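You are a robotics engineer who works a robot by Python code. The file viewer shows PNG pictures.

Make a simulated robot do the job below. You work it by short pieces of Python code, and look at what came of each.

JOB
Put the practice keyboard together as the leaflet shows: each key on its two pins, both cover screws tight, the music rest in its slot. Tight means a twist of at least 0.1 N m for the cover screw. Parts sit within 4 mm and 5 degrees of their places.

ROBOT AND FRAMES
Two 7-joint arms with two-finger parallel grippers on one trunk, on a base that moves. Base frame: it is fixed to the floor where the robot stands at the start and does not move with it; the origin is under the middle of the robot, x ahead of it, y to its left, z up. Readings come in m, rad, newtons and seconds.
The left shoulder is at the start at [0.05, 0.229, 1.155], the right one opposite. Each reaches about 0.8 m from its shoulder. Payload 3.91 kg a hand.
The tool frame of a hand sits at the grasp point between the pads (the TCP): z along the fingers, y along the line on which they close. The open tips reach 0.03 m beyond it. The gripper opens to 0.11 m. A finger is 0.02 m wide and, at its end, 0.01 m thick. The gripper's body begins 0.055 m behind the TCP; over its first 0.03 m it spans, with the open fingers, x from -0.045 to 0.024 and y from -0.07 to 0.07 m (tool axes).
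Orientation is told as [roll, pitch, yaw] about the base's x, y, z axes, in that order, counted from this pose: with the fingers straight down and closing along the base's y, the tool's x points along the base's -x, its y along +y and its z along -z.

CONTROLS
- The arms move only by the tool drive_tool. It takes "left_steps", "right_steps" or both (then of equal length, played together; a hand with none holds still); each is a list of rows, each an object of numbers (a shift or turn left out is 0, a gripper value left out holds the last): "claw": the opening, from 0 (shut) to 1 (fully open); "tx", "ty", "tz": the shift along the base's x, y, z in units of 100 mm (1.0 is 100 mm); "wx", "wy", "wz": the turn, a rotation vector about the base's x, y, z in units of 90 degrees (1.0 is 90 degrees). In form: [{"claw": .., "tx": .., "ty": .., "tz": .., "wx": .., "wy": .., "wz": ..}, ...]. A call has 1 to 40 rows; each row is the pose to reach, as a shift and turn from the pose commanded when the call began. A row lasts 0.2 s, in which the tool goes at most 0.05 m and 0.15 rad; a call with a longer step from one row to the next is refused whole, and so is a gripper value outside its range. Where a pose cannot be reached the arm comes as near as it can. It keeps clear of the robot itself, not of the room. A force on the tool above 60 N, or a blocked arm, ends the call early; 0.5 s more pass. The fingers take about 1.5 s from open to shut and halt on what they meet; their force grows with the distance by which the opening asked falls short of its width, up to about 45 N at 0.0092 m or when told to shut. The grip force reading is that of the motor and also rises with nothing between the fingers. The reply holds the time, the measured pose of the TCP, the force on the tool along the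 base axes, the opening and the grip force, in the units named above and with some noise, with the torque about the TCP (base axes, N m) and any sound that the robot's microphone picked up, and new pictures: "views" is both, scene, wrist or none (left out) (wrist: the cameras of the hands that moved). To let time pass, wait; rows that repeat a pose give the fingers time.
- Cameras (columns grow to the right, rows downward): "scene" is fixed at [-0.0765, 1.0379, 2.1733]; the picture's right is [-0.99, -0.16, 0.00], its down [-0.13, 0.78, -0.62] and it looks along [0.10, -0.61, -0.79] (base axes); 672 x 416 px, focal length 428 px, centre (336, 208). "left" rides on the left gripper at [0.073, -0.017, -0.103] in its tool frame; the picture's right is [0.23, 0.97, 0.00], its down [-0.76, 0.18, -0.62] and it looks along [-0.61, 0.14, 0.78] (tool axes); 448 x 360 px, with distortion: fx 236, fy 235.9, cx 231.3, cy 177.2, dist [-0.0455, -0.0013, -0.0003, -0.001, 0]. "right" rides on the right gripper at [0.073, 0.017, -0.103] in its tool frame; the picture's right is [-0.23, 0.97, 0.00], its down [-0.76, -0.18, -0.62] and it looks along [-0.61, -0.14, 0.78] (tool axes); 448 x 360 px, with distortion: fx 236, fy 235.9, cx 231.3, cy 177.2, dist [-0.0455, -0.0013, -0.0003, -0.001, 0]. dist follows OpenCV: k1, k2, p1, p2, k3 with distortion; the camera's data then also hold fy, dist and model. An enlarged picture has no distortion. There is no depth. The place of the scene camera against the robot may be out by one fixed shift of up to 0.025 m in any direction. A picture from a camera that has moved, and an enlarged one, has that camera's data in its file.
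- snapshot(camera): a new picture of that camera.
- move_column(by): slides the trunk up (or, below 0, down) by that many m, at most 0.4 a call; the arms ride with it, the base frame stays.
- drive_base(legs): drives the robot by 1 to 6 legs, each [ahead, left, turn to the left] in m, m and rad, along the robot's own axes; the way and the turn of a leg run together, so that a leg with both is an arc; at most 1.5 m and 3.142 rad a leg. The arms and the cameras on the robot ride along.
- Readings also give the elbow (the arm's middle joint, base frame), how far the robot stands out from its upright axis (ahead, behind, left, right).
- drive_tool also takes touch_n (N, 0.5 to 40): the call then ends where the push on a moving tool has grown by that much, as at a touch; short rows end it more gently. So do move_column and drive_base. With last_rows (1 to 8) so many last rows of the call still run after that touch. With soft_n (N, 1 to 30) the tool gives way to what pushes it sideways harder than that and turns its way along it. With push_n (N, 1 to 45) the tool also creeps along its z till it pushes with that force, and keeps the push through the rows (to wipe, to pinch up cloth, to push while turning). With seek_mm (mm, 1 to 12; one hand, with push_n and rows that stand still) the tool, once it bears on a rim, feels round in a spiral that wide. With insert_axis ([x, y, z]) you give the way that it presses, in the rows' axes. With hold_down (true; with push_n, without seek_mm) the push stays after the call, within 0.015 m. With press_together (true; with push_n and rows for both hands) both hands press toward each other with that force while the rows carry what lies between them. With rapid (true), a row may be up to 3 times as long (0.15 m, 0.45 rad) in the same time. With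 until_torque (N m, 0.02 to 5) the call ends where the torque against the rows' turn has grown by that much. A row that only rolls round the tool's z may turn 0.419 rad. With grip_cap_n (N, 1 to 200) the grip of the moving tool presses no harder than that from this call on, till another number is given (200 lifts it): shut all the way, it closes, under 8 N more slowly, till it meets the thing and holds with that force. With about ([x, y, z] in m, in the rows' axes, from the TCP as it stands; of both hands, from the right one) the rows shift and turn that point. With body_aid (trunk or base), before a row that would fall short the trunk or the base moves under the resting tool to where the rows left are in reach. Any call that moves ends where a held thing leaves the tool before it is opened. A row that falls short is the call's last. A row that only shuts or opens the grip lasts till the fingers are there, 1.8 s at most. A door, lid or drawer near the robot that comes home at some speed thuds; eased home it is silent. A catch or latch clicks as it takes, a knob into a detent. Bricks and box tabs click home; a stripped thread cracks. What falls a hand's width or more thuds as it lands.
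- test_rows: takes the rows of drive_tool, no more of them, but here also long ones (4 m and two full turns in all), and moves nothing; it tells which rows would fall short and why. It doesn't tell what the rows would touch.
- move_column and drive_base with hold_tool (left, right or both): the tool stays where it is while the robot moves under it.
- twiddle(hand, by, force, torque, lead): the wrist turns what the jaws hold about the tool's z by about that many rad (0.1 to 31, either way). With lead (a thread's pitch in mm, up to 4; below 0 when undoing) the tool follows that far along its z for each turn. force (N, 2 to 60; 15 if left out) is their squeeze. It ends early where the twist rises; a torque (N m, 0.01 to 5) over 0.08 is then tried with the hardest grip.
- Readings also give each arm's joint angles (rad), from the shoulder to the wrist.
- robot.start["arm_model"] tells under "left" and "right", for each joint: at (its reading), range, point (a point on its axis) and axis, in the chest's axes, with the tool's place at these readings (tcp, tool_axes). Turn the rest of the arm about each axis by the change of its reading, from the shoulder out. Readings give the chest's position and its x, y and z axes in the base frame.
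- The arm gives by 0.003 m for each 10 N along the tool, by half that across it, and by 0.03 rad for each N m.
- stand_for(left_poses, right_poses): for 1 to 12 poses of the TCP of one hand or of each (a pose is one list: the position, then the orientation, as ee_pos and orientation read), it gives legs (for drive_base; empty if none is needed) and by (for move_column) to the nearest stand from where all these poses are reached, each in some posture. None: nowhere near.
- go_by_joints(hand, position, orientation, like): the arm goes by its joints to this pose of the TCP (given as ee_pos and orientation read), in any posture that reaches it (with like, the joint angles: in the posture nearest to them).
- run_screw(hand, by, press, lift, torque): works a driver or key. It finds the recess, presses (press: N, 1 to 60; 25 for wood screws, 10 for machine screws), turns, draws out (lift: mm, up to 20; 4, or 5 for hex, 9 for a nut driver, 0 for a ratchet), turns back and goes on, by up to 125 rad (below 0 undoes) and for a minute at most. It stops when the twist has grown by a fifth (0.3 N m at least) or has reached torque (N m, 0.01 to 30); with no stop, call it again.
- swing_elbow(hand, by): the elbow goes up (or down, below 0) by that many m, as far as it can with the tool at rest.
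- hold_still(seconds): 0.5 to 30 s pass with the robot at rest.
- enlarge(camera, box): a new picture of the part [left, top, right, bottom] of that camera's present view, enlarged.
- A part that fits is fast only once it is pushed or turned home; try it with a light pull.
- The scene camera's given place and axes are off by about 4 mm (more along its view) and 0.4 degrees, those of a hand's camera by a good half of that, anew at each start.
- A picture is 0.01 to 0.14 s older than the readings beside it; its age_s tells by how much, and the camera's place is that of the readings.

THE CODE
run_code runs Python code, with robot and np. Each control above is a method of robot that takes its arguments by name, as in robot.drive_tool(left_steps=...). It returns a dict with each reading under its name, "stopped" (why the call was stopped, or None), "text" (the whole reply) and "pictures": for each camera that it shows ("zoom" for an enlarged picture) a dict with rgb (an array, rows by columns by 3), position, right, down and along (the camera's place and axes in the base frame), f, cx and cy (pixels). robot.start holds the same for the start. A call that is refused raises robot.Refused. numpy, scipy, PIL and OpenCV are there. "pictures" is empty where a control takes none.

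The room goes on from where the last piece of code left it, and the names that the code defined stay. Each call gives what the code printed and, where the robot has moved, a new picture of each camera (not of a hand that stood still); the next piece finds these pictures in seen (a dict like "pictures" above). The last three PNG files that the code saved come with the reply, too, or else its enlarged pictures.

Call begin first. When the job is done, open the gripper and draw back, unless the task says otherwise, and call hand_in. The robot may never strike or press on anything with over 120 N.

Request:
begin()

```text
The code runs in /workdir/runs/start0.
time: 0.0
left_ee_pos: [0.327, 0.2574, 1.1235]
left_orientation: [-0.001, 0.0, 0.0]
left_ft_force: [-0.2, 0.1, 0.6]
left_moment: [-0.01, -0.02, 0.02]
left_opening: 0.1099
left_grasp_force: 0.1
left_joint angles: [-0.279, 2.199, 0.646, 2.169, -0.913, 1.457, -2.29]
left_elbow: [0.1167, 0.4748, 1.3368]
right_ee_pos: [0.4027, -0.1086, 1.1614]
right_orientation: [-0.001, 0.001, -0.002]
right_ft_force: [0.8, 0.9, -0.8]
right_moment: [-0.01, 0.0, -0.01]
right_opening: 0.1102
right_grasp_force: 0.0
right_joint angles: [1.892, 0.548, -1.33, 1.752, -1.208, 1.909, -1.838]
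right_elbow: [0.3107, -0.3718, 1.2436]
trunk travel left (down, up): [-0.375, 0.128]
robot x, y, heading: [0.0015, -0.0014, -0.004]
stands out: [0.447, 0.295, 0.546, 0.439]
chest position: [0.0005, 0.0003, 1.154]
chest axes: [[1.0, 0.0, 0.0], [0.0, 1.0, 0.0], [0.0, 0.0, 1.0]]
at 0 s; pictures: scene, right, left
```

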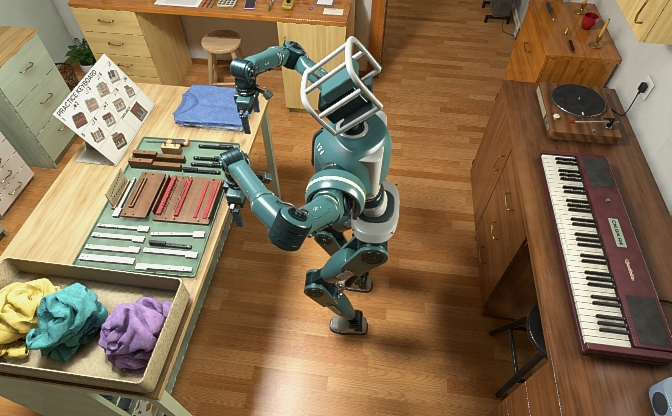

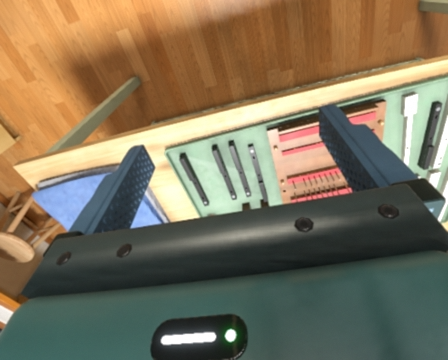

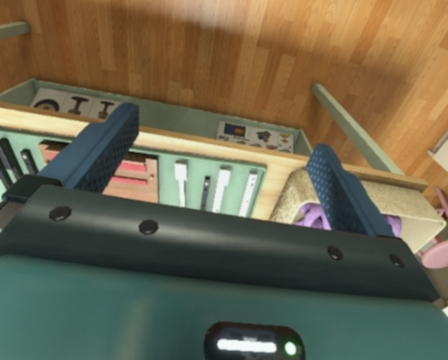

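```python
from PIL import Image
import json
def save(p,name):
    Image.fromarray(p['rgb']).save(name)
r=robot.enlarge(camera='scene',box=[45,50,165,170]); save(r['pictures']['zoom'],'a.png'); print(r['pictures']['zoom']['rgb'].shape)
r=robot.enlarge(camera='scene',box=[70,130,240,285]); save(r['pictures']['zoom'],'b.png')
print({k:v for k,v in r['pictures']['zoom'].items() if k!='rgb'})
print(robot.start.keys())
print(robot.start['arm_model'])
for c,p in robot.start['pictures'].items(): print(c,{k:v for k,v in p.items() if k!='rgb'})
```

```text
(416, 672, 3)
{'position': array([-0.0765,  1.0379,  2.1733]), 'right': array([-0.9869, -0.161 ,  0.    ]), 'down': array([-0.1268,  0.7773, -0.6162]), 'along': array([ 0.0992, -0.6081, -0.7876]), 'f': 1149.2, 'cx': 821.8, 'cy': 209.3, 'age_s': 0.053}
dict_keys(['stopped', 'text', 'time', 'left_ee_pos', 'left_orientation', 'left_ft_force', 'left_moment', 'left_opening', 'left_grasp_force', 'left_joint angles', 'left_elbow', 'right_ee_pos', 'right_orientation', 'right_ft_force', 'right_moment', 'right_opening', 'right_grasp_force', 'right_joint angles', 'right_elbow', 'trunk travel left (down, up)', 'robot x, y, heading', 'stands out', 'chest position', 'chest axes', 'pictures', 'arm_model'])
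{'left': {'at': [-0.2796, 2.19894, 0.64612, 2.16875, -0.91333, 1.45683, -2.2897], 'range': [[-1.15192, 2.96706], [-0.40143, 2.56563], [-2.56563, 2.56563], [0.03491, 2.51327], [-2.86234, 2.86234], [-2.00713, 2.00713], [-3.00197, 3.00197]], 'point': [[0.05, 0.1646, 0.0], [0.05, 0.229, 0.0], [0.0651, 0.3043, 0.0525], [0.1183, 0.4728, 0.18], [0.1939, 0.4103, 0.1813], [0.3273, 0.2578, 0.1583], [0.3273, 0.2577, 0.1033]], 'axis': [[0.0, -1.0, 0.0], [0.9612, 0.0, -0.2759], [-0.1621, -0.8091, -0.5648], [0.4005, 0.4692, -0.7871], [-0.654, 0.748, 0.113], [0.7527, 0.6584, -0.001], [0.0003, 0.0012, 1.0]], 'slides': [False, False, False, False, False, False, False], 'tcp': [0.3273, 0.2575, -0.0317], 'tool_axes': [[-1.0, 0.0003, 0.0003], [0.0003, 1.0, -0.0012], [-0.0003, -0.0012, -1.0]]}, 'right': {'at': [1.89194, 0.54891, -1.32977, 1.75231, -1.20759, 1.90869, -1.8387], 'range': [[-1.15192, 2.96706], [-0.40143, 2.56563], [-2.56563, 2.56563], [0.03491, 2.51327], [-2.86234, 2.86234], [-2.00713, 2.00713], [-3.00197, 3.00197]], 'point': [[0.05, -0.1646, 0.0], [0.05, -0.229, 0.0], [0.1253, -0.2775, 0.025], [0.309, -0.3742, 0.0912], [0.3507, -0.2942, 0.1297], [0.4022, -0.1087, 0.1973], [0.4022, -0.1087, 0.1423]], 'axis': [[0.0, -1.0, 0.0], [0.3157, 0.0, -0.9489], [0.8095, -0.5218, 0.2693], [-0.4247, -0.2036, 0.8821], [0.2526, 0.909, 0.3315], [-0.9635, 0.2676, 0.0007], [-0.0006, 0.0002, -1.0]], 'slides': [False, False, False, False, False, False, False], 'tcp': [0.4021, -0.1087, 0.0073], 'tool_axes': [[-1.0, 0.003, 0.0006], [0.003, 1.0, 0.0002], [-0.0006, 0.0002, -1.0]]}}
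scene {'position': array([-0.0765,  1.0379,  2.1733]), 'right': array([-0.9869, -0.161 ,  0.    ]), 'down': array([-0.1268,  0.7773, -0.6162]), 'along': array([ 0.0992, -0.6081, -0.7876]), 'f': 428.2, 'cx': 336.0, 'cy': 208.0, 'age_s': 0.053}
right {'position': array([ 0.3289, -0.0893,  1.265 ]), 'right': array([2.295e-01, 9.733e-01, 1.000e-04]), 'down': array([ 0.7613, -0.1796,  0.6231]), 'along': array([ 0.6064, -0.143 , -0.7822]), 'f': 236.0, 'cx': 231.3, 'cy': 177.2, 'fy': 235.9, 'dist': array([-0.0455, -0.0013, -0.0003, -0.001 ,  0.    ]), 'model': 'radial', 'age_s': 0.05}
left {'position': array([0.2534, 0.2429, 1.228 ]), 'right': array([-0.2265,  0.974 , -0.    ]), 'down': array([0.7618, 0.1772, 0.6231]), 'along': array([ 0.6069,  0.1412, -0.7821]), 'f': 236.0, 'cx': 231.3, 'cy': 177.2, 'fy': 235.9, 'dist': array([-0.0455, -0.0013, -0.0003, -0.001 ,  0.    ]), 'model': 'radial', 'age_s': 0.031}
at 0 s; pictures: a.png, b.png
```

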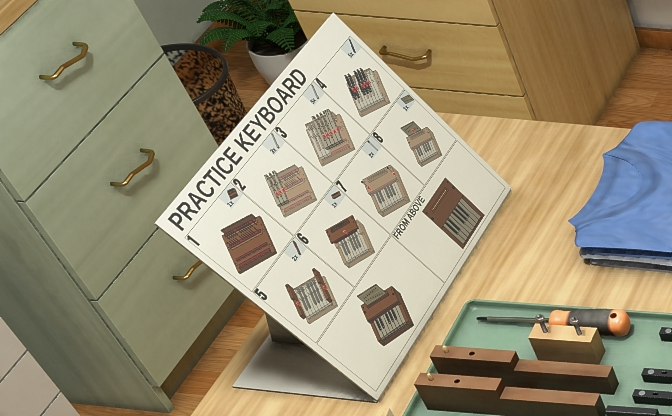

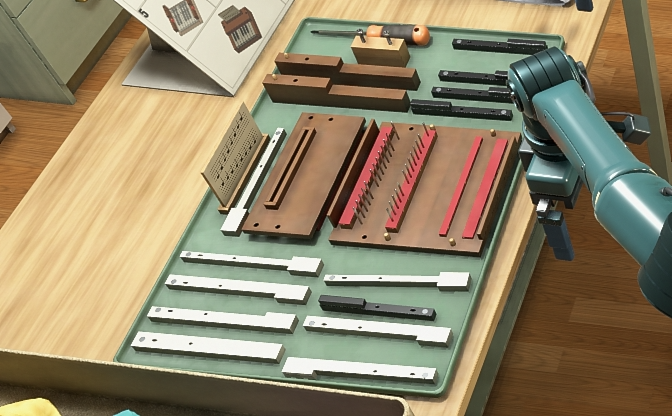

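```python
import cv2
def zoom(cam,box,name=None):
    r=robot.enlarge(camera=cam,box=list(box)); p=r['pictures']['zoom']
    if name: save(p,name)
    return p
p1=zoom('scene',[55,85,125,135]); p2=zoom('scene',[85,52,155,102]); p3=zoom('scene',[80,110,150,160]); p4=zoom('scene',[100,80,160,130])
print(p1['f'],p1['rgb'].shape)
for p,n in ((p1,'a'),(p2,'b'),(p3,'c')):
    Image.fromarray(p['rgb']).resize((1344,832),Image.LANCZOS).save(n+'.png')
```

```text
3562.5 (416, 672, 3)
at 0 s; pictures: a.png, b.png, c.png
```

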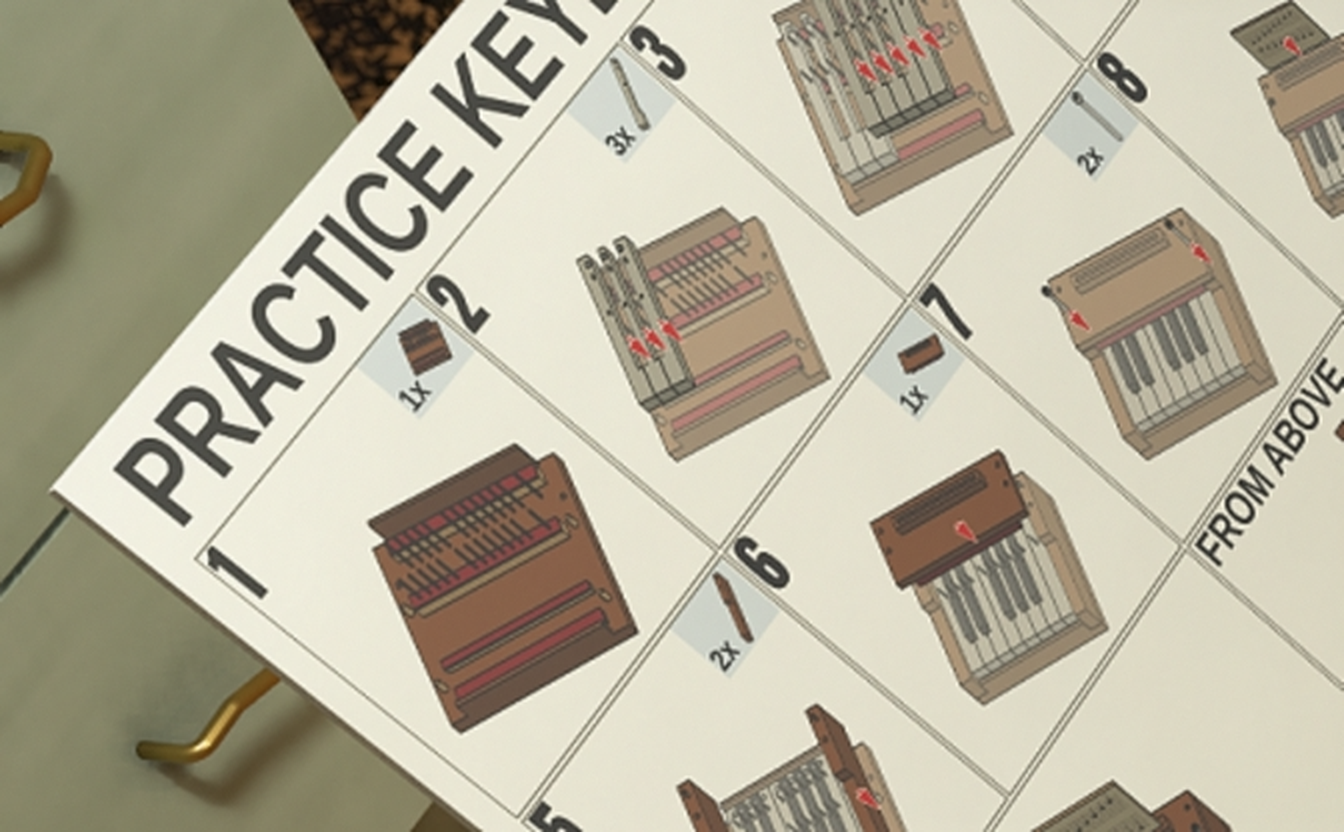

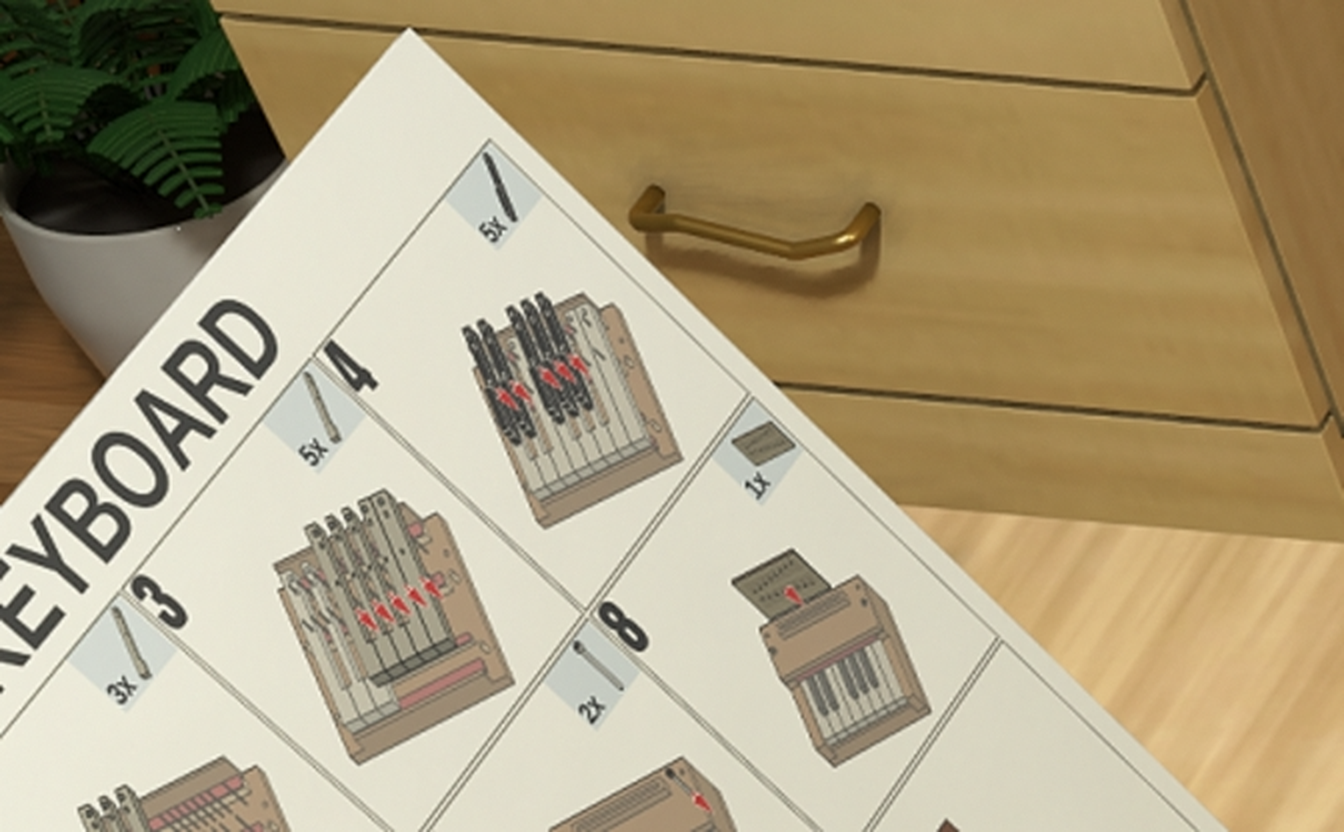

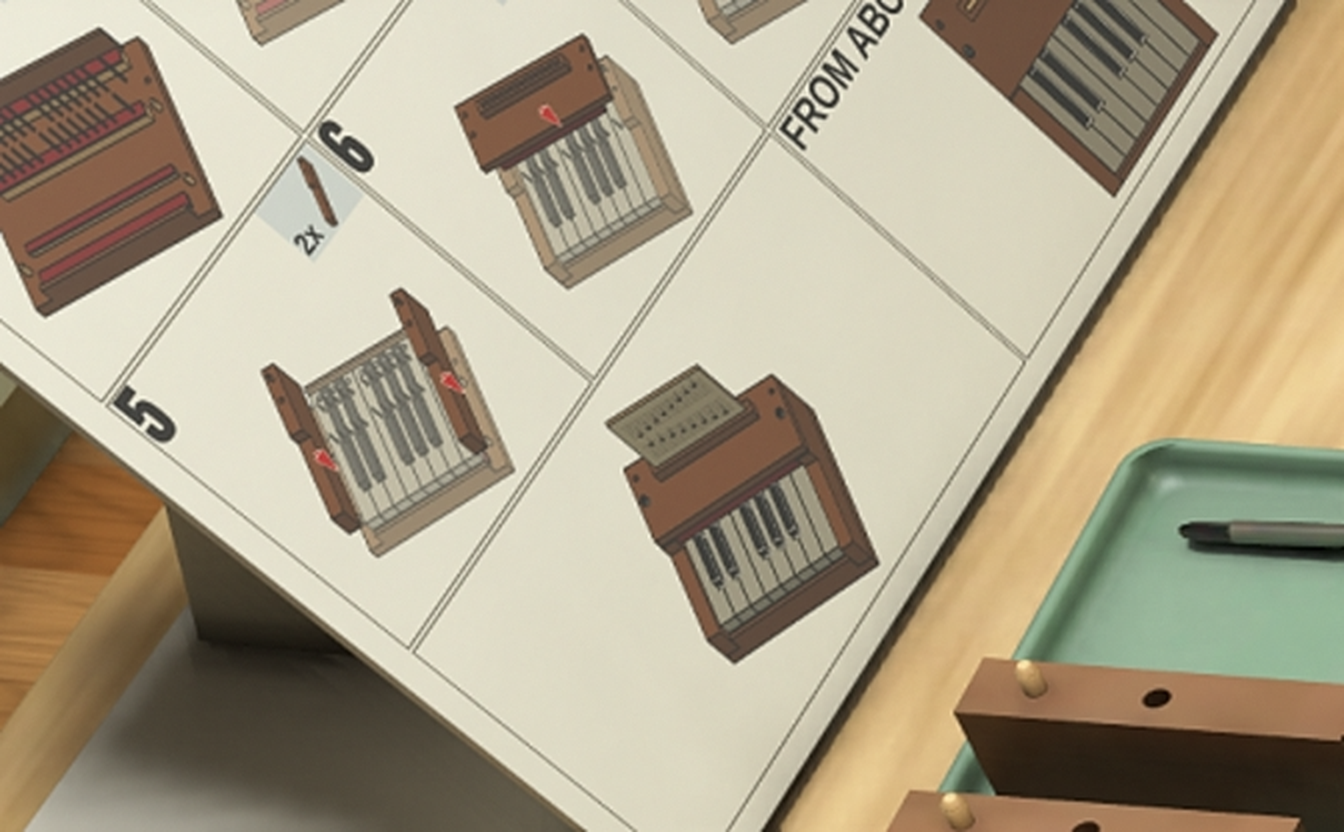

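```python
def big(p,n,s=2):
    a=p['rgb'] if isinstance(p,dict) else p
    Image.fromarray(a).resize((int(a.shape[1]*s),int(a.shape[0]*s)),Image.LANCZOS).save(n)
S1=zoom('scene',[120,128,232,190]); S2=zoom('scene',[105,165,230,230]); S3=zoom('scene',[72,212,208,280])
big(S1,'a.png');big(S2,'b.png');big(S3,'c.png')
```

```text
at 0 s; pictures: a.png, b.png, c.png
```

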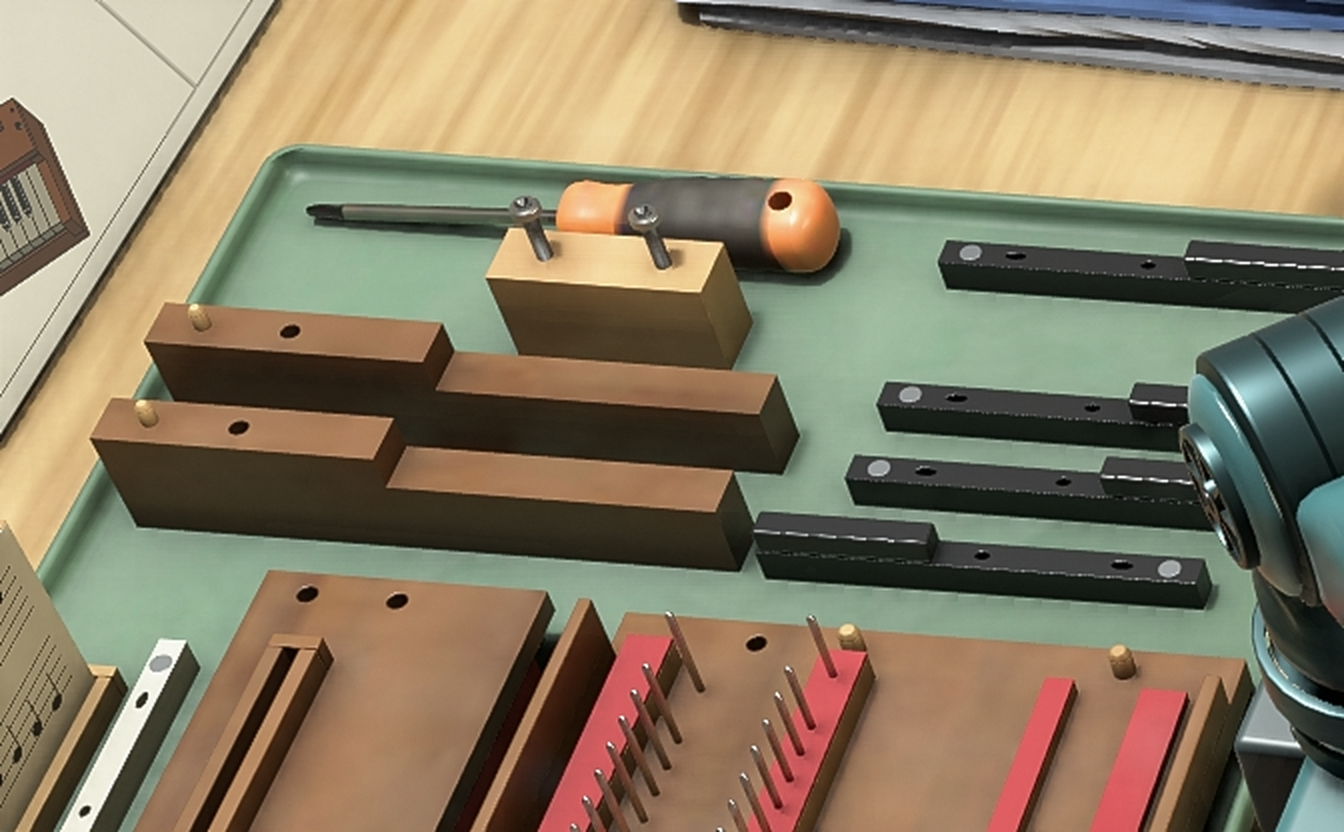

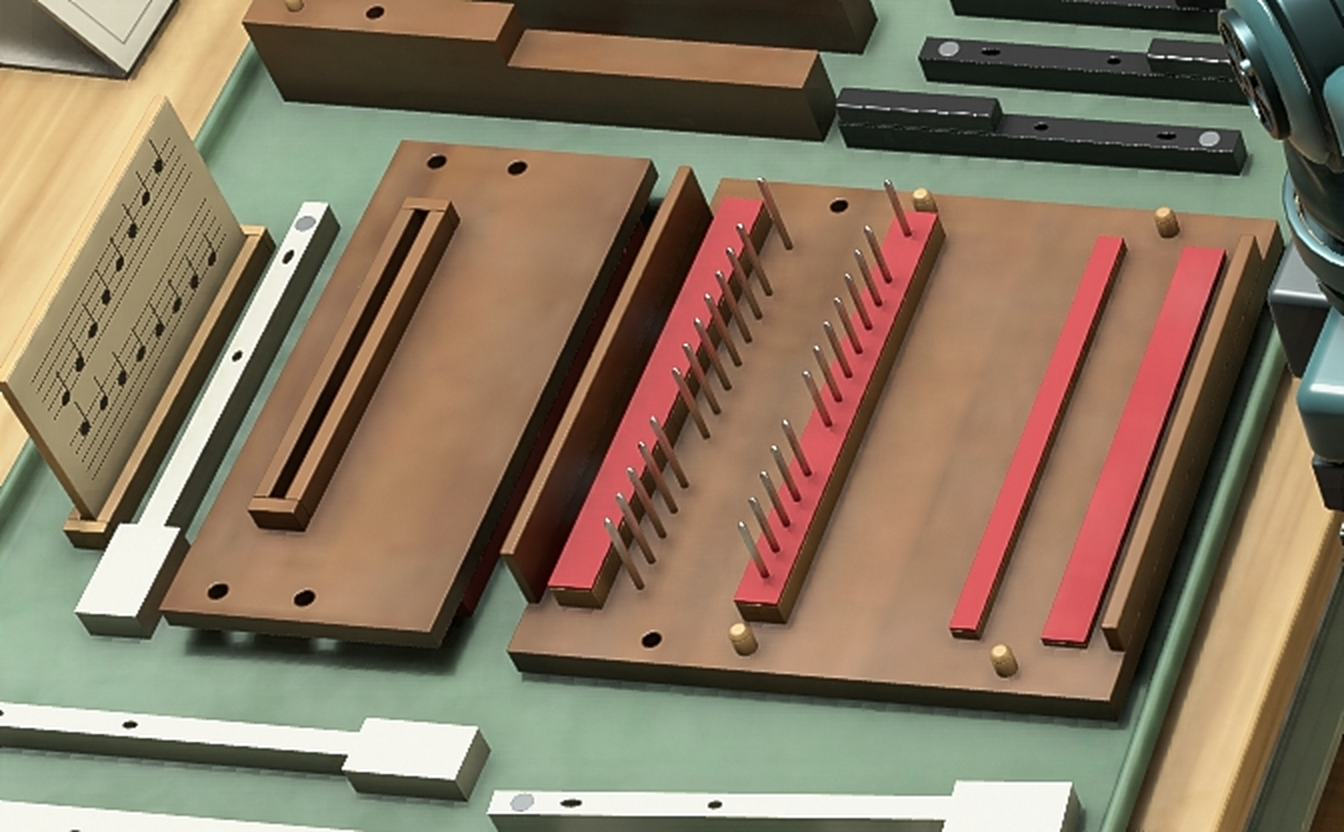

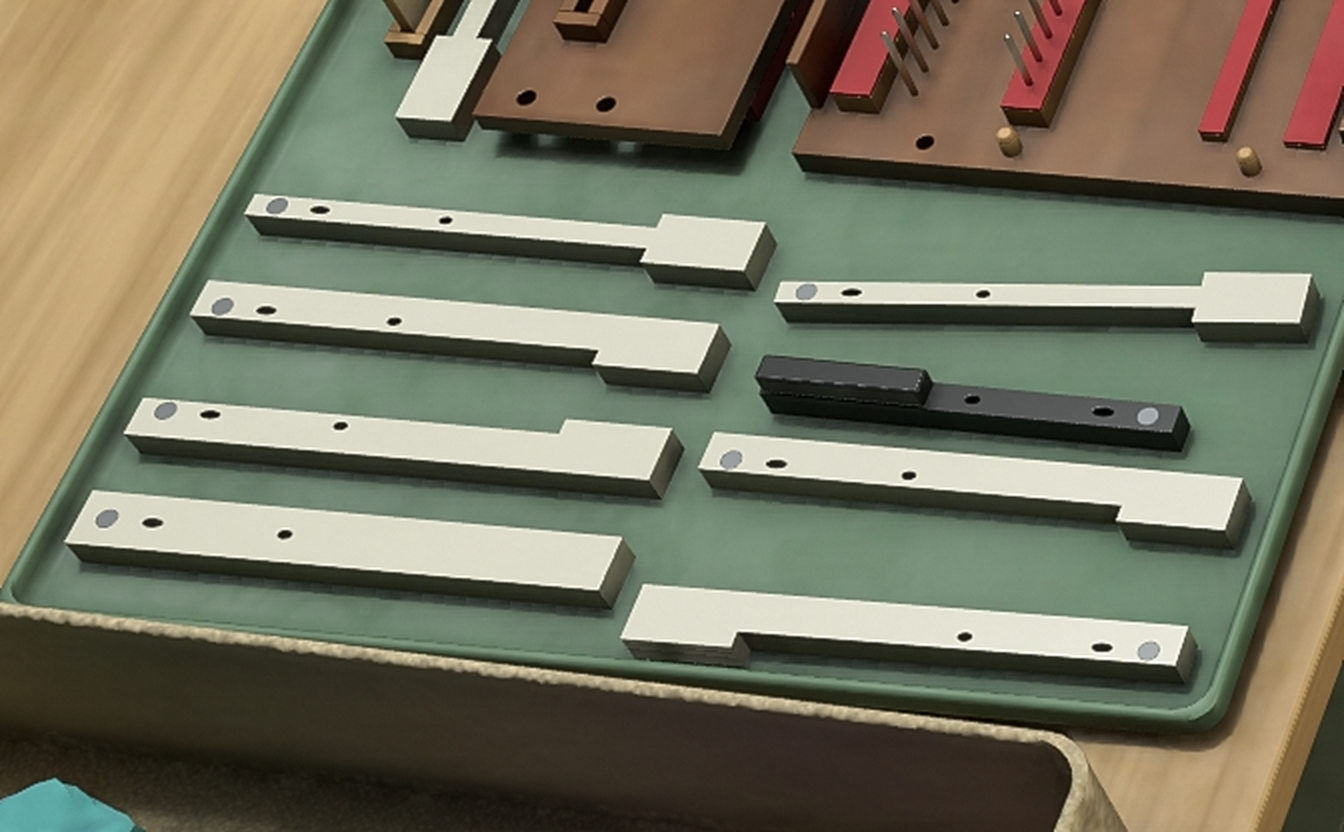

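```python
import time, os
print(os.getcwd())
from scipy.spatial.transform import Rotation as Rot
from scipy.optimize import least_squares
np.set_printoptions(precision=4,suppress=True,linewidth=160)
R0=np.diag([-1.,1,-1])
def ori2R(o): return Rot.from_euler('xyz',o).as_matrix()@R0
def R2ori(R): return Rot.from_matrix(R@R0).as_euler('xyz')
def ray(p,u,v):
    if 'dist' in p and p.get('dist') is not None:
        K=np.array([[p['f'],0,p['cx']],[0,p.get('fy',p['f']),p['cy']],[0,0,1]])
        x,y=cv2.undistortPoints(np.array([[[u,v]]],float),K,np.array(p['dist']))[0,0]
    else: x,y=(u-p['cx'])/p['f'],(v-p['cy'])/p['f']
    d=np.array(p['along'])+x*np.array(p['right'])+y*np.array(p['down'])
    return np.array(p['position']),d/np.linalg.norm(d)
def onz(p,u,v,z):
    o,d=ray(p,u,v); return o+d*(z-o[2])/d[2]
def proj(p,X):
    X=np.atleast_2d(X)-p['position']; c=np.c_[X@p['right'],X@p['down'],X@p['along']]
    if 'dist' in p and p.get('dist') is not None:
        K=np.array([[p['f'],0,p['cx']],[0,p.get('fy',p['f']),p['cy']],[0,0,1]])
        return cv2.projectPoints(c,np.zeros(3),np.zeros(3),K,np.array(p['dist']))[0][:,0]
    return np.c_[p['cx']+p['f']*c[:,0]/c[:,2],p['cy']+p['f']*c[:,1]/c[:,2]]
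def tri(rays):
    A=np.zeros((3,3));b=np.zeros(3)
    for o,d in rays:
        M=np.eye(3)-np.outer(d,d);A+=M;b+=M@o
    X=np.linalg.solve(A,b)
    return X,[float(np.linalg.norm(np.cross(X-o,d))) for o,d in rays]
ZR=zoom('right',[150,80,400,230]); big(ZR,'a.png',2)
ZL=zoom('left',[30,120,280,230]); big(ZL,'b.png',2)
print(ZR['rgb'].shape,ZL['rgb'].shape)
```

```text
/workdir/runs/start0
(358, 448, 3) (358, 448, 3)
at 0 s; pictures: a.png, b.png
```

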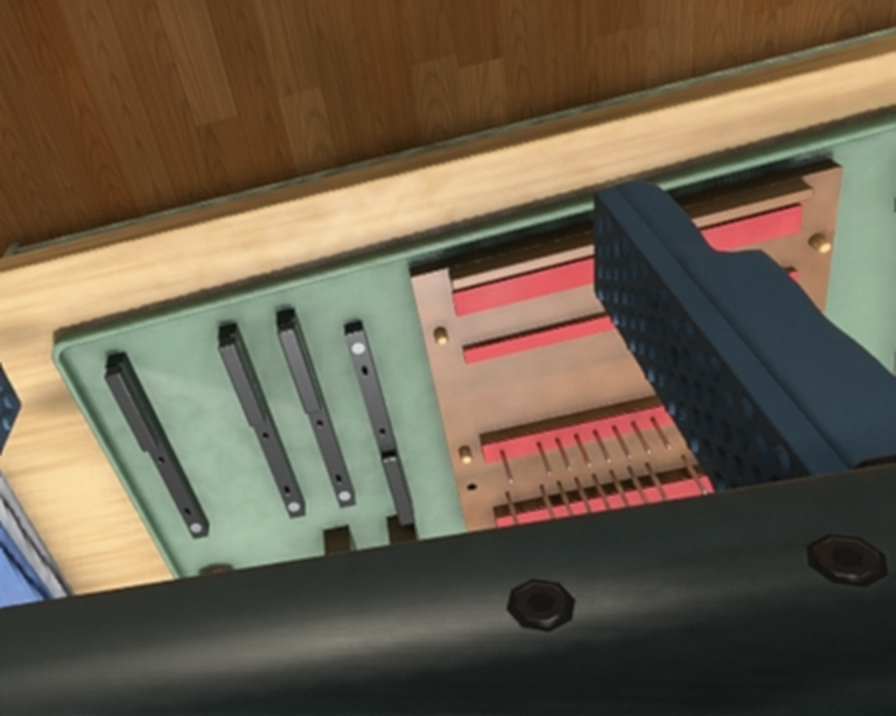

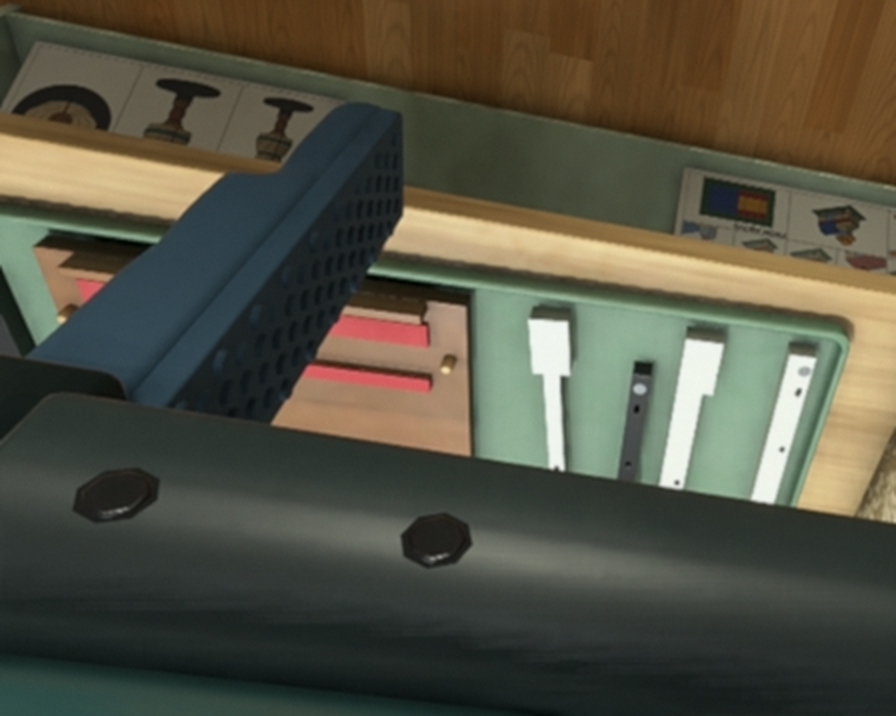

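```python
print(tri([ray(ZR,820/2,243/2),ray(ZL,448/2,363/2)]))
print(tri([ray(ZR,820/2,243/2),ray(ZL,448/2,363/2),ray(S2,1003/2,652/2)]))
print(tri([ray(ZR,441/2,336/2),ray(ZL,64/2,316/2)]))
print(tri([ray(ZR,441/2,336/2),ray(ZL,64/2,316/2),ray(S2,1163/2,214/2)]))
```

```text
(array([0.5871, 0.1504, 0.8449]), [0.0008698590408601677, 0.0008698590408603742])
(array([0.5973, 0.1519, 0.8396]), [0.0060168971152997925, 0.0062608226899476364, 0.010355472632902159])
(array([ 0.5958, -0.0591,  0.8505]), [0.00020847927521074812, 0.00020847927521087196])
(array([ 0.6098, -0.0612,  0.8408]), [0.007073475950242986, 0.007818921209867798, 0.011585247614200168])
at 0 s; pictures: none, as the robot has not moved
```

```python
# scene shift estimate
o,d=ray(S2,1003/2,652/2); X=np.array([0.5871,0.1504,0.8449]); print(onz(S2,1003/2,652/2,0.847)-X, onz(S2,1163/2,214/2,0.847)-np.array([0.5958,-0.0591,0.8505]))
sh=np.array([-0.018,0.0,0])
def P(p,u,v,z): return onz(p,u/2,v/2,z)+sh
for n,(p,u,v,z) in dict(frameBL=(S2,510,651,.838),frameFL=(S2,1115,702,.838),frameFR=(S2,1280,220,.838),frameBR=(S2,722,180,.838),
  cover1=(S2,163,610,.845),cover2=(S2,440,632,.845),cover3=(S2,650,158,.845),rest=(S2,70,530,.83),rest2=(S2,260,230,.83),
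  screw1=(S1,524,207,.89),screw2=(S1,645,215,.89),drvtip=(S1,310,212,.83),drvend=(S1,835,225,.84),cheek=(S1,92,438,.865),cheekf=(S1,720,510,.855),
  wfar=(S3,68,542,.835),wnear=(S3,1185,670,.835),blk=(S1,945,250,.835),edge=(S3,1290,730,.82)).items():
    print(n,P(p,u,v,z))
print(robot.start['stands out'])
print(robot.stand_for(left_poses=[[0.62,0.33,0.86,0,0,0],[0.82,0.33,0.86,0,0,0],[0.66,0.05,0.9,0,0,0]],right_poses=[[0.62,-0.2,0.86,0,0,0],[0.88,0.05,0.9,0,0,0],[0.66,0.05,0.9,0,0,0]]))
```

```text
[0.018  0.0042 0.0021] [ 0.0234  0.0027 -0.0035]
frameBL [0.7674 0.1768 0.838 ]
frameFL [0.5443 0.1634 0.838 ]
frameFR [ 0.56   -0.0681  0.838 ]
frameBR [ 0.7822 -0.0531  0.838 ]
cover1 [0.8944 0.1841 0.845 ]
cover2 [0.7914 0.1774 0.845 ]
cover3 [ 0.81   -0.0539  0.845 ]
rest [0.9569 0.1452 0.83  ]
rest2 [ 0.9551 -0.0056  0.83  ]
screw1 [ 0.8625 -0.1932  0.89  ]
screw2 [ 0.8178 -0.1963  0.89  ]
drvtip [ 0.9859 -0.2352  0.83  ]
drvend [ 0.7811 -0.2507  0.84  ]
cheek [ 0.9841 -0.0807  0.865 ]
cheekf [ 0.7579 -0.0918  0.855 ]
wfar [0.9579 0.3859 0.835 ]
wnear [0.5333 0.3708 0.835 ]
blk [ 0.7389 -0.2493  0.835 ]
edge [0.494  0.3807 0.82  ]
[0.447, 0.295, 0.546, 0.439]
{'stopped': None, 'text': 'legs: [[0.375, 0.15, 0.0]]\nby: 0.0', 'legs': [[0.375, 0.15, 0.0]], 'by': 0.0, 'pictures': {}}
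at 0 s; pictures: scene
```

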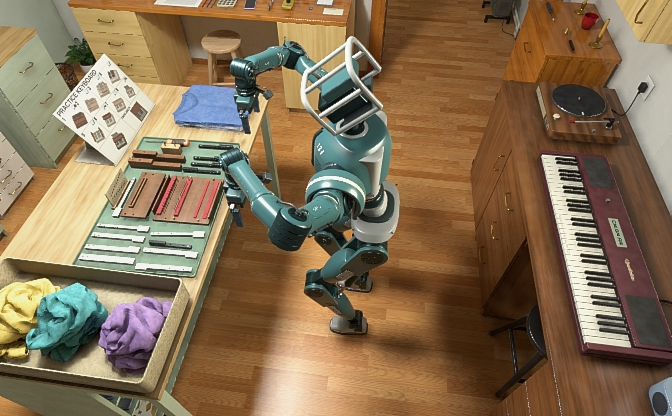

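```python
A=zoom('scene',[150,170,420,416]); big(A,'a.png',2)
B=zoom('left',[0,0,448,200]); big(B,'b.png',2)
C=zoom('right',[0,0,448,200]); big(C,'c.png',2)
print(robot.test_rows(left_steps=[{'tx':3,'tz':-2.5}]) ['text'])
```

```text
left hand would fall short: row 1 (row 1: joint 1, 2 at its end (1 is at the shoulder); short by 0.108 m and 0.0 rad; another posture of the arm reaches the last pose; with body_aid the robot looks for a place from which the rows are in reach)
at 0 s; pictures: scene, a.png, b.png, c.png
```

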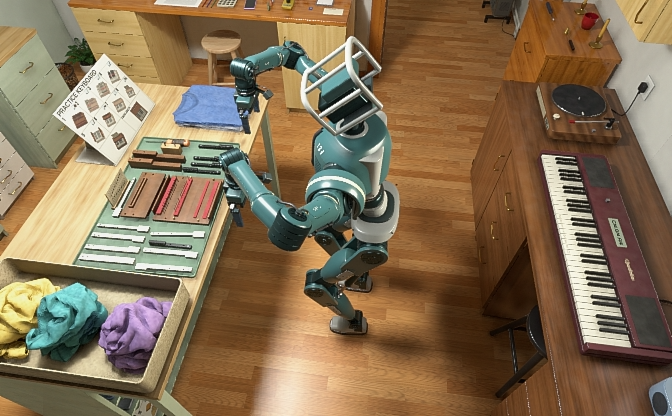

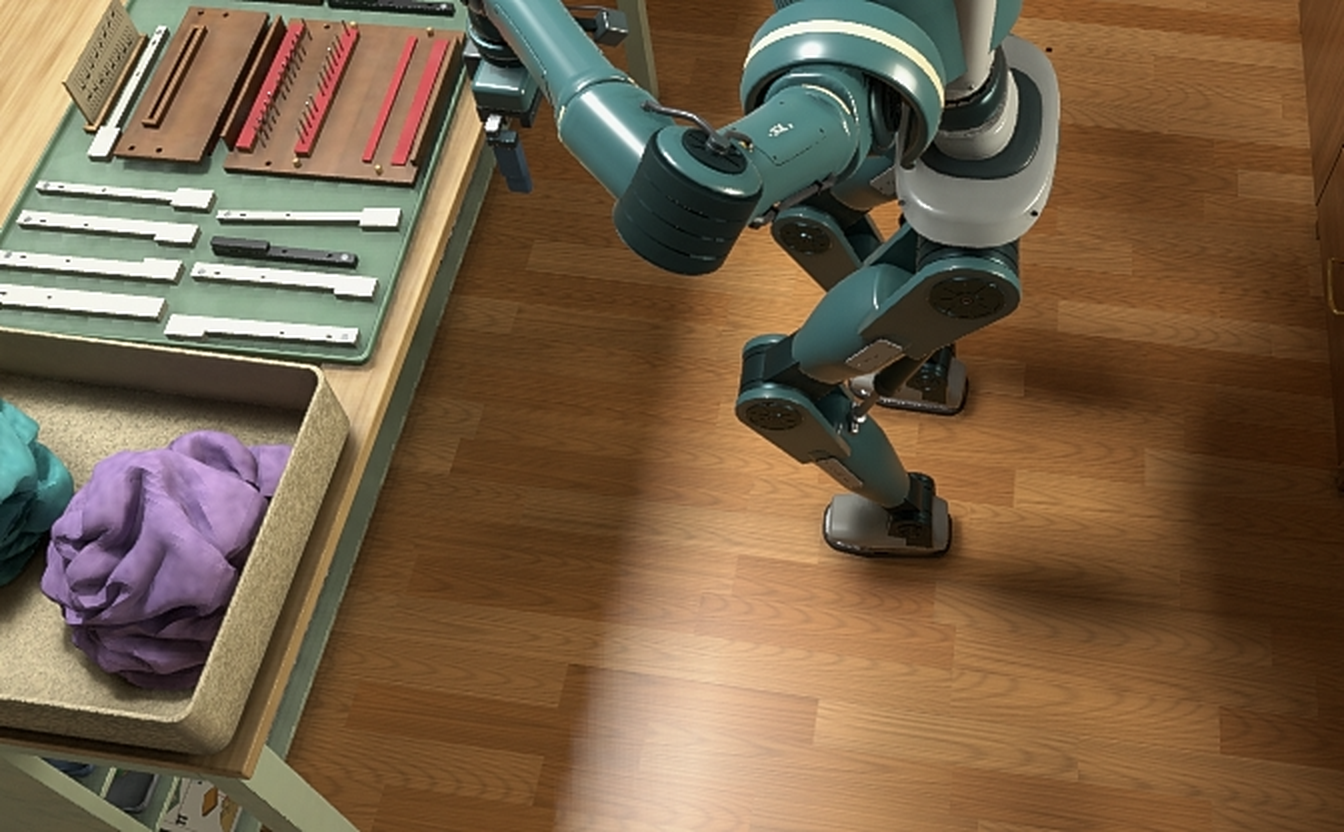

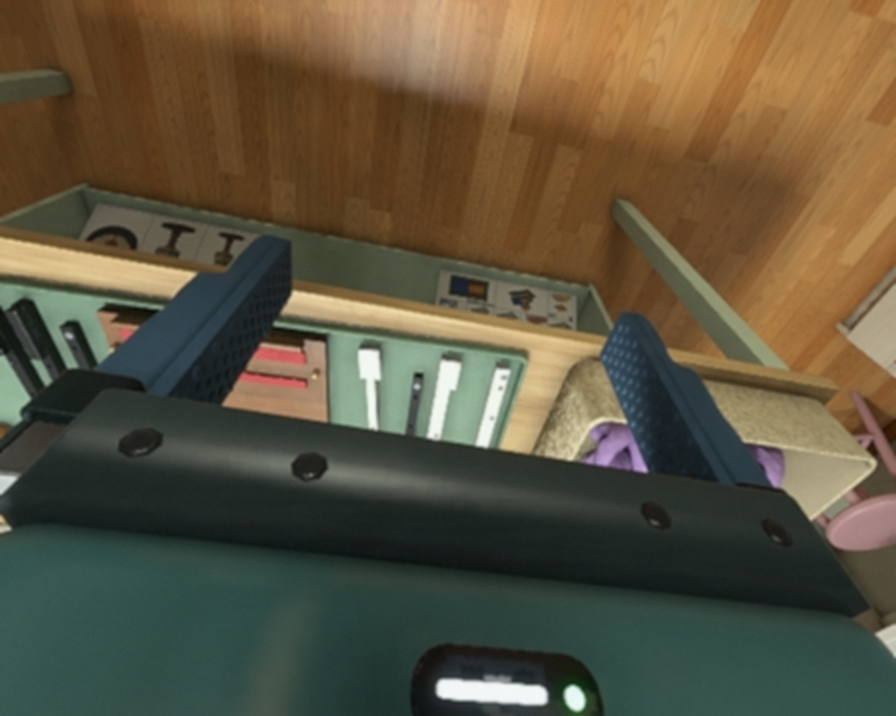

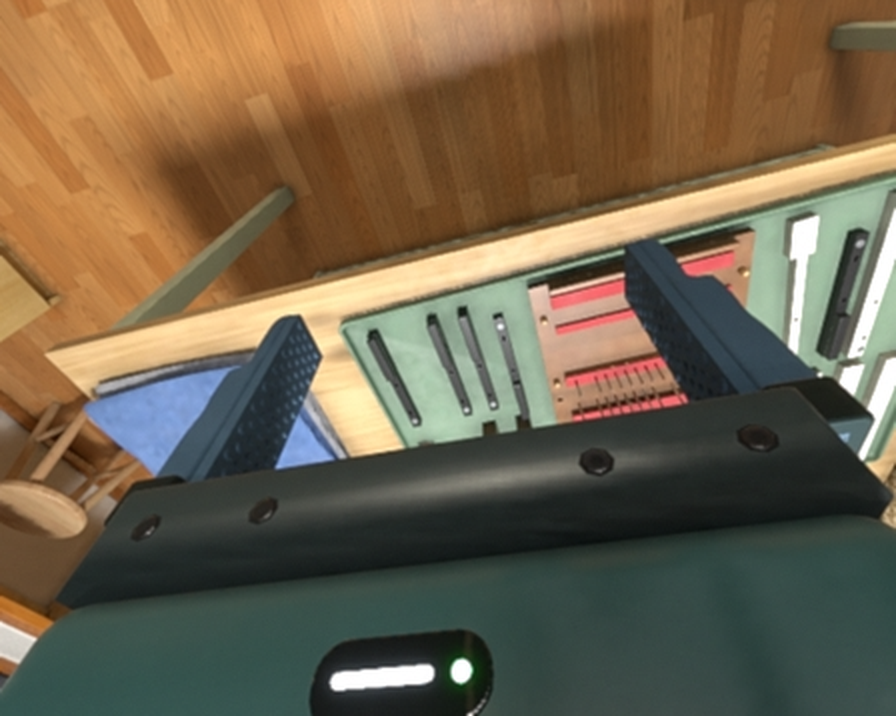

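```python
print(tri([ray(B,590/2,287/2),ray(C,825/2,148/2)]))
print(tri([ray(B,85/2,187/2),ray(C,320/2,273/2)]))
for z in (0.3,0.35,0.4,0.45): print('knee',P(A,738,400,z))
print('toe',P(A,823,525,0.02),P(A,950,530,0.02))
print('edge',P(A,250,772,0.82),P(A,470,125,0.82))
print('leg',onz(B,620/2,205/2,0),onz(C,835/2,38/2,0),onz(B,68/2,82/2,0),onz(C,290/2,195/2,0))
```

```text
(array([0.7713, 0.7662, 0.0236]), [0.005790129602841851, 0.005790129602841816])
(array([ 0.7942, -0.6474,  0.0332]), [0.002179314553625767, 0.0021793145536257775])
knee [0.2124 0.1032 0.3   ]
knee [0.2042 0.1281 0.35  ]
knee [0.196  0.1531 0.4   ]
knee [0.1878 0.178  0.45  ]
toe [0.0836 0.153  0.02  ] [-0.1123  0.1293  0.02  ]
edge [0.4766 0.7871 0.82  ] [0.5161 0.0593 0.82  ]
leg [0.5238 0.7536 0.    ] [0.5408 0.7443 0.    ] [ 0.5579 -0.6402  0.    ] [ 0.5712 -0.6431  0.    ]
at 0 s; pictures: none, as the robot has not moved
```

```python
r=robot.drive_base(legs=[[0.28,0.05,0.05]],touch_n=10)
print(r['text'])
```

```text
time: 6.2
left_ee_pos: [0.5925, 0.3319, 1.1227]
left_orientation: [-0.002, -0.002, 0.048]
left_ft_force: [0.4, 0.6, 0.0]
left_moment: [-0.01, 0.03, 0.02]
left_opening: 0.1099
left_grasp_force: 0.1
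left_joint angles: [-0.279, 2.199, 0.646, 2.169, -0.913, 1.457, -2.29]
left_elbow: [0.3744, 0.5358, 1.3364]
right_ee_pos: [0.6856, -0.031, 1.1625]
right_orientation: [0.0, 0.002, 0.048]
right_ft_force: [0.9, -0.4, -0.5]
right_moment: [-0.01, 0.0, 0.02]
right_opening: 0.1102
right_grasp_force: 0.1
right_joint angles: [1.892, 0.548, -1.33, 1.752, -1.208, 1.909, -1.838]
right_elbow: [0.606, -0.3009, 1.2453]
trunk travel left (down, up): [-0.375, 0.128]
robot x, y, heading: [0.2813, 0.0546, 0.057]
stands out: [0.447, 0.295, 0.546, 0.439]
chest position: [0.2796, 0.0575, 1.1552]
chest axes: [[0.9988, 0.0498, -0.0003], [-0.0498, 0.9988, 0.0], [0.0003, 0.0, 1.0]]
at 6 s; pictures: scene, right, left
```

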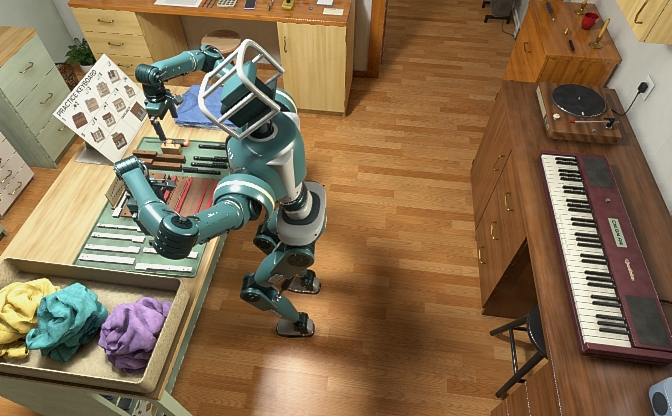

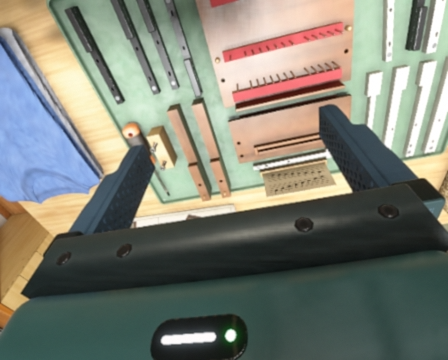

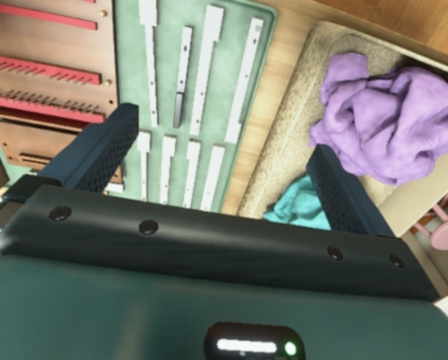

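```python
AM=robot.start['arm_model']
def fk(hand,q):
    m=AM[hand]; Rr=np.eye(3); t=np.zeros(3); pts=[]
    for i in range(7):
        p=Rr@np.array(m['point'][i])+t; a=Rr@np.array(m['axis'][i]); a/=np.linalg.norm(a)
        Ri=Rot.from_rotvec(a*(q[i]-m['at'][i])).as_matrix()
        Rr=Ri@Rr; t=Ri@(t-p)+p; pts.append(p)
    return Rr@np.array(m['tcp'])+t, Rr@np.array(m['tool_axes']).T, pts
rs=[robot.hold_still(seconds=0.5) for i in range(12)]
for k in ['left_ee_pos','left_orientation','right_ee_pos','right_orientation','left_joint angles','chest position','left_ft_force','left_opening','robot x, y, heading']:
    a=np.array([x[k] for x in rs]); print(k,a.mean(0),a.std(0))
print(rs[0]['left_ee_pos'],rs[0]['left_joint angles'])
ps=[robot.snapshot(camera='left') for i in range(6)]
print(ps[0]['text'])
print(np.array([x['pictures']['left']['position'] for x in ps]))
print(np.array([x['pictures']['left']['along'] for x in ps]))
```

```text
left_ee_pos [0.5922 0.3319 1.1228] [0. 0. 0.]
left_orientation [-0.002 -0.002  0.048] [0. 0. 0.]
right_ee_pos [ 0.6853 -0.031   1.1626] [0. 0. 0.]
right_orientation [0.    0.    0.048] [0. 0. 0.]
left_joint angles [-0.279  2.199  0.646  2.169 -0.913  1.457 -2.29 ] [0. 0. 0. 0. 0. 0. 0.]
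chest position [0.2793 0.0576 1.1552] [0. 0. 0.]
left_ft_force [-0.2417 -0.2083  0.0333] [0.4573 0.2216 0.5055]
left_opening 0.1099 0.0
robot x, y, heading [0.2813 0.0547 0.057 ] [0. 0. 0.]
[0.5922, 0.3319, 1.1228] [-0.279, 2.199, 0.646, 2.169, -0.913, 1.457, -2.29]
taken
[[0.519  0.3107 1.2262]
 [0.519  0.3107 1.2262]
 [0.519  0.3107 1.2262]
 [0.519  0.3107 1.2262]
 [0.519  0.3107 1.2262]
 [0.519  0.3107 1.2262]]
[[ 0.5985  0.1707 -0.7827]
 [ 0.5985  0.1707 -0.7827]
 [ 0.5985  0.1707 -0.7827]
 [ 0.5985  0.1707 -0.7827]
 [ 0.5985  0.1707 -0.7827]
 [ 0.5985  0.1707 -0.7827]]
at 12 s; pictures: scene
```

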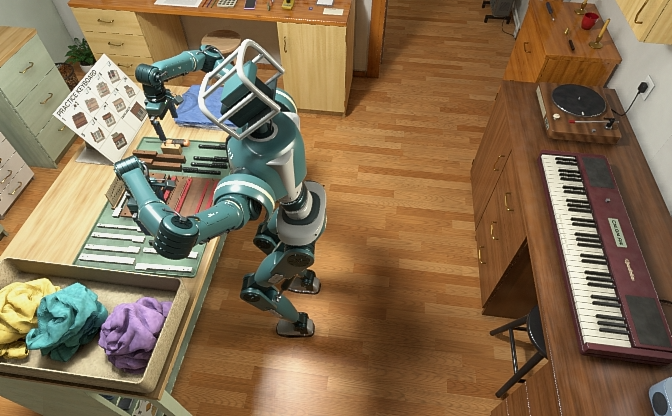

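```python
class St: pass
st=St(); st.r=rs[-1]
def upd(r):
    if 'left_ee_pos' in r: st.r=r
    return r
def pos(h): return np.array(st.r[h+'_ee_pos'])
def rot(h): return ori2R(st.r[h+'_orientation'])
def chest(): return np.array(st.r['chest position']), np.array(st.r['chest axes']).T
def fkw(h,q):
    c,Rc=chest(); p,R,pts=fk(h,q); return c+Rc@p,Rc@R,[c+Rc@x for x in pts]
for h in ('left','right'):
    p,R,_=fkw(h,st.r[h+'_joint angles']); print(p-pos(h),R2ori(R))
def ik(h,p,R,q0,w=0.02):
    lo,hi=np.array(AM[h]['range']).T; mid=(lo+hi)/2; half=(hi-lo)/2
    def f(q):
        pp,RR,pts=fkw(h,q)
        return np.r_[(pp-p)*10,Rot.from_matrix(RR@R.T).as_rotvec()*2,w*((q-mid)/half)**3]
    s=least_squares(f,np.clip(q0,lo+1e-3,hi-1e-3),bounds=(lo,hi))
    e=f(s.x); return s.x,np.linalg.norm(e[:3])/10,np.linalg.norm(e[3:6])/2,np.min(np.minimum(s.x-lo,hi-s.x))
rng=np.random.default_rng(0)
def ikall(h,p,R,n=25):
    lo,hi=np.array(AM[h]['range']).T; out=[]
    for i in range(n):
        q,e,er,m=ik(h,np.array(p),R,rng.uniform(lo,hi))
        if e<0.002 and er<0.01 and not any(np.abs(q-o[0]).max()<0.2 for o in out): out.append((q,m))
    return sorted(out,key=lambda x:-x[1])
for h,p in (('left',[0.66,0.1,0.9]),('left',[0.84,0.3,0.87]),('right',[0.66,0.0,0.9])):
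  for yaw in (0.06,0.06+np.pi):
    print(h,p,yaw)
    for q,m in ikall(h,p,ori2R([0,0,yaw]),15): print('  ',q.round(2),round(m,2),'elbow',fkw(h,q)[2][3].round(2))
```

```text
[ 0.0011 -0.0008  0.0008] [-0.0011  0.0003  0.0491]
[ 0.001   0.0003 -0.0001] [-0.0005  0.0004  0.0465]
left [0.66, 0.1, 0.9] 0.06
   [ 1.6   0.34 -1.81  1.86 -1.61  1.34 -1.61] 0.65 elbow [0.61 0.39 1.16]
   [ 1.55  0.35 -1.76  1.86  1.49 -1.39  1.53] 0.61 elbow [0.61 0.39 1.14]
left [0.66, 0.1, 0.9] 3.201592653589793
   [ 1.6   0.34 -1.81  1.86 -1.61  1.34  1.53] 0.65 elbow [0.61 0.39 1.16]
   [ 1.55  0.35 -1.76  1.86  1.5  -1.39 -1.61] 0.62 elbow [0.61 0.39 1.15]
left [0.84, 0.3, 0.87] 0.06
   [ 1.39  0.55 -1.57  1.17  1.47 -1.42  0.64] 0.58 elbow [0.58 0.45 1.11]
   [ 1.46  0.54 -1.69  1.17 -1.59  1.37 -2.5 ] 0.5 elbow [0.58 0.45 1.12]
   [ 1.84 -0.4   2.5   1.17  0.92  0.98  2.71] 0.0 elbow [0.61 0.19 1.22]
   [ 0.94 -0.4   0.64  1.17  2.38  1.83  2.77] 0.0 elbow [0.57 0.19 1.  ]
   [ 1.84 -0.4   2.5   1.17 -2.22 -0.98 -0.43] 0.0 elbow [0.61 0.19 1.22]
left [0.84, 0.3, 0.87] 3.201592653589793
   [ 1.45  0.54 -1.69  1.17 -1.59  1.37  0.64] 0.64 elbow [0.58 0.45 1.12]
   [ 1.41  0.55 -1.6   1.17  1.49 -1.41 -2.5 ] 0.5 elbow [0.58 0.45 1.11]
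   [ 0.92 -0.37  0.57  1.17  2.45  1.86 -0.33] 0.03 elbow [0.57 0.2  0.99]
   [ 1.84 -0.4   2.5   1.17  0.92  0.98 -0.43] 0.0 elbow [0.61 0.19 1.22]
   [ 1.84 -0.4   2.5   1.17 -2.22 -0.98  2.71] 0.0 elbow [0.61 0.19 1.22]
right [0.66, 0.0, 0.9] 0.06
   [ 1.59  0.52 -1.81  1.99 -1.65  1.36 -1.68] 0.53 elbow [ 0.63 -0.29  1.16]
   [ 1.54  0.53 -1.75  1.99  1.47 -1.4   1.46] 0.53 elbow [ 0.62 -0.29  1.14]
right [0.66, 0.0, 0.9] 3.201592653589793
   [ 1.58  0.52 -1.8   1.99 -1.65  1.36  1.46] 0.53 elbow [ 0.63 -0.29  1.15]
   [ 1.55  0.53 -1.76  1.99  1.47 -1.39 -1.68] 0.53 elbow [ 0.62 -0.29  1.14]
at 12 s; pictures: none, as the robot has not moved
```

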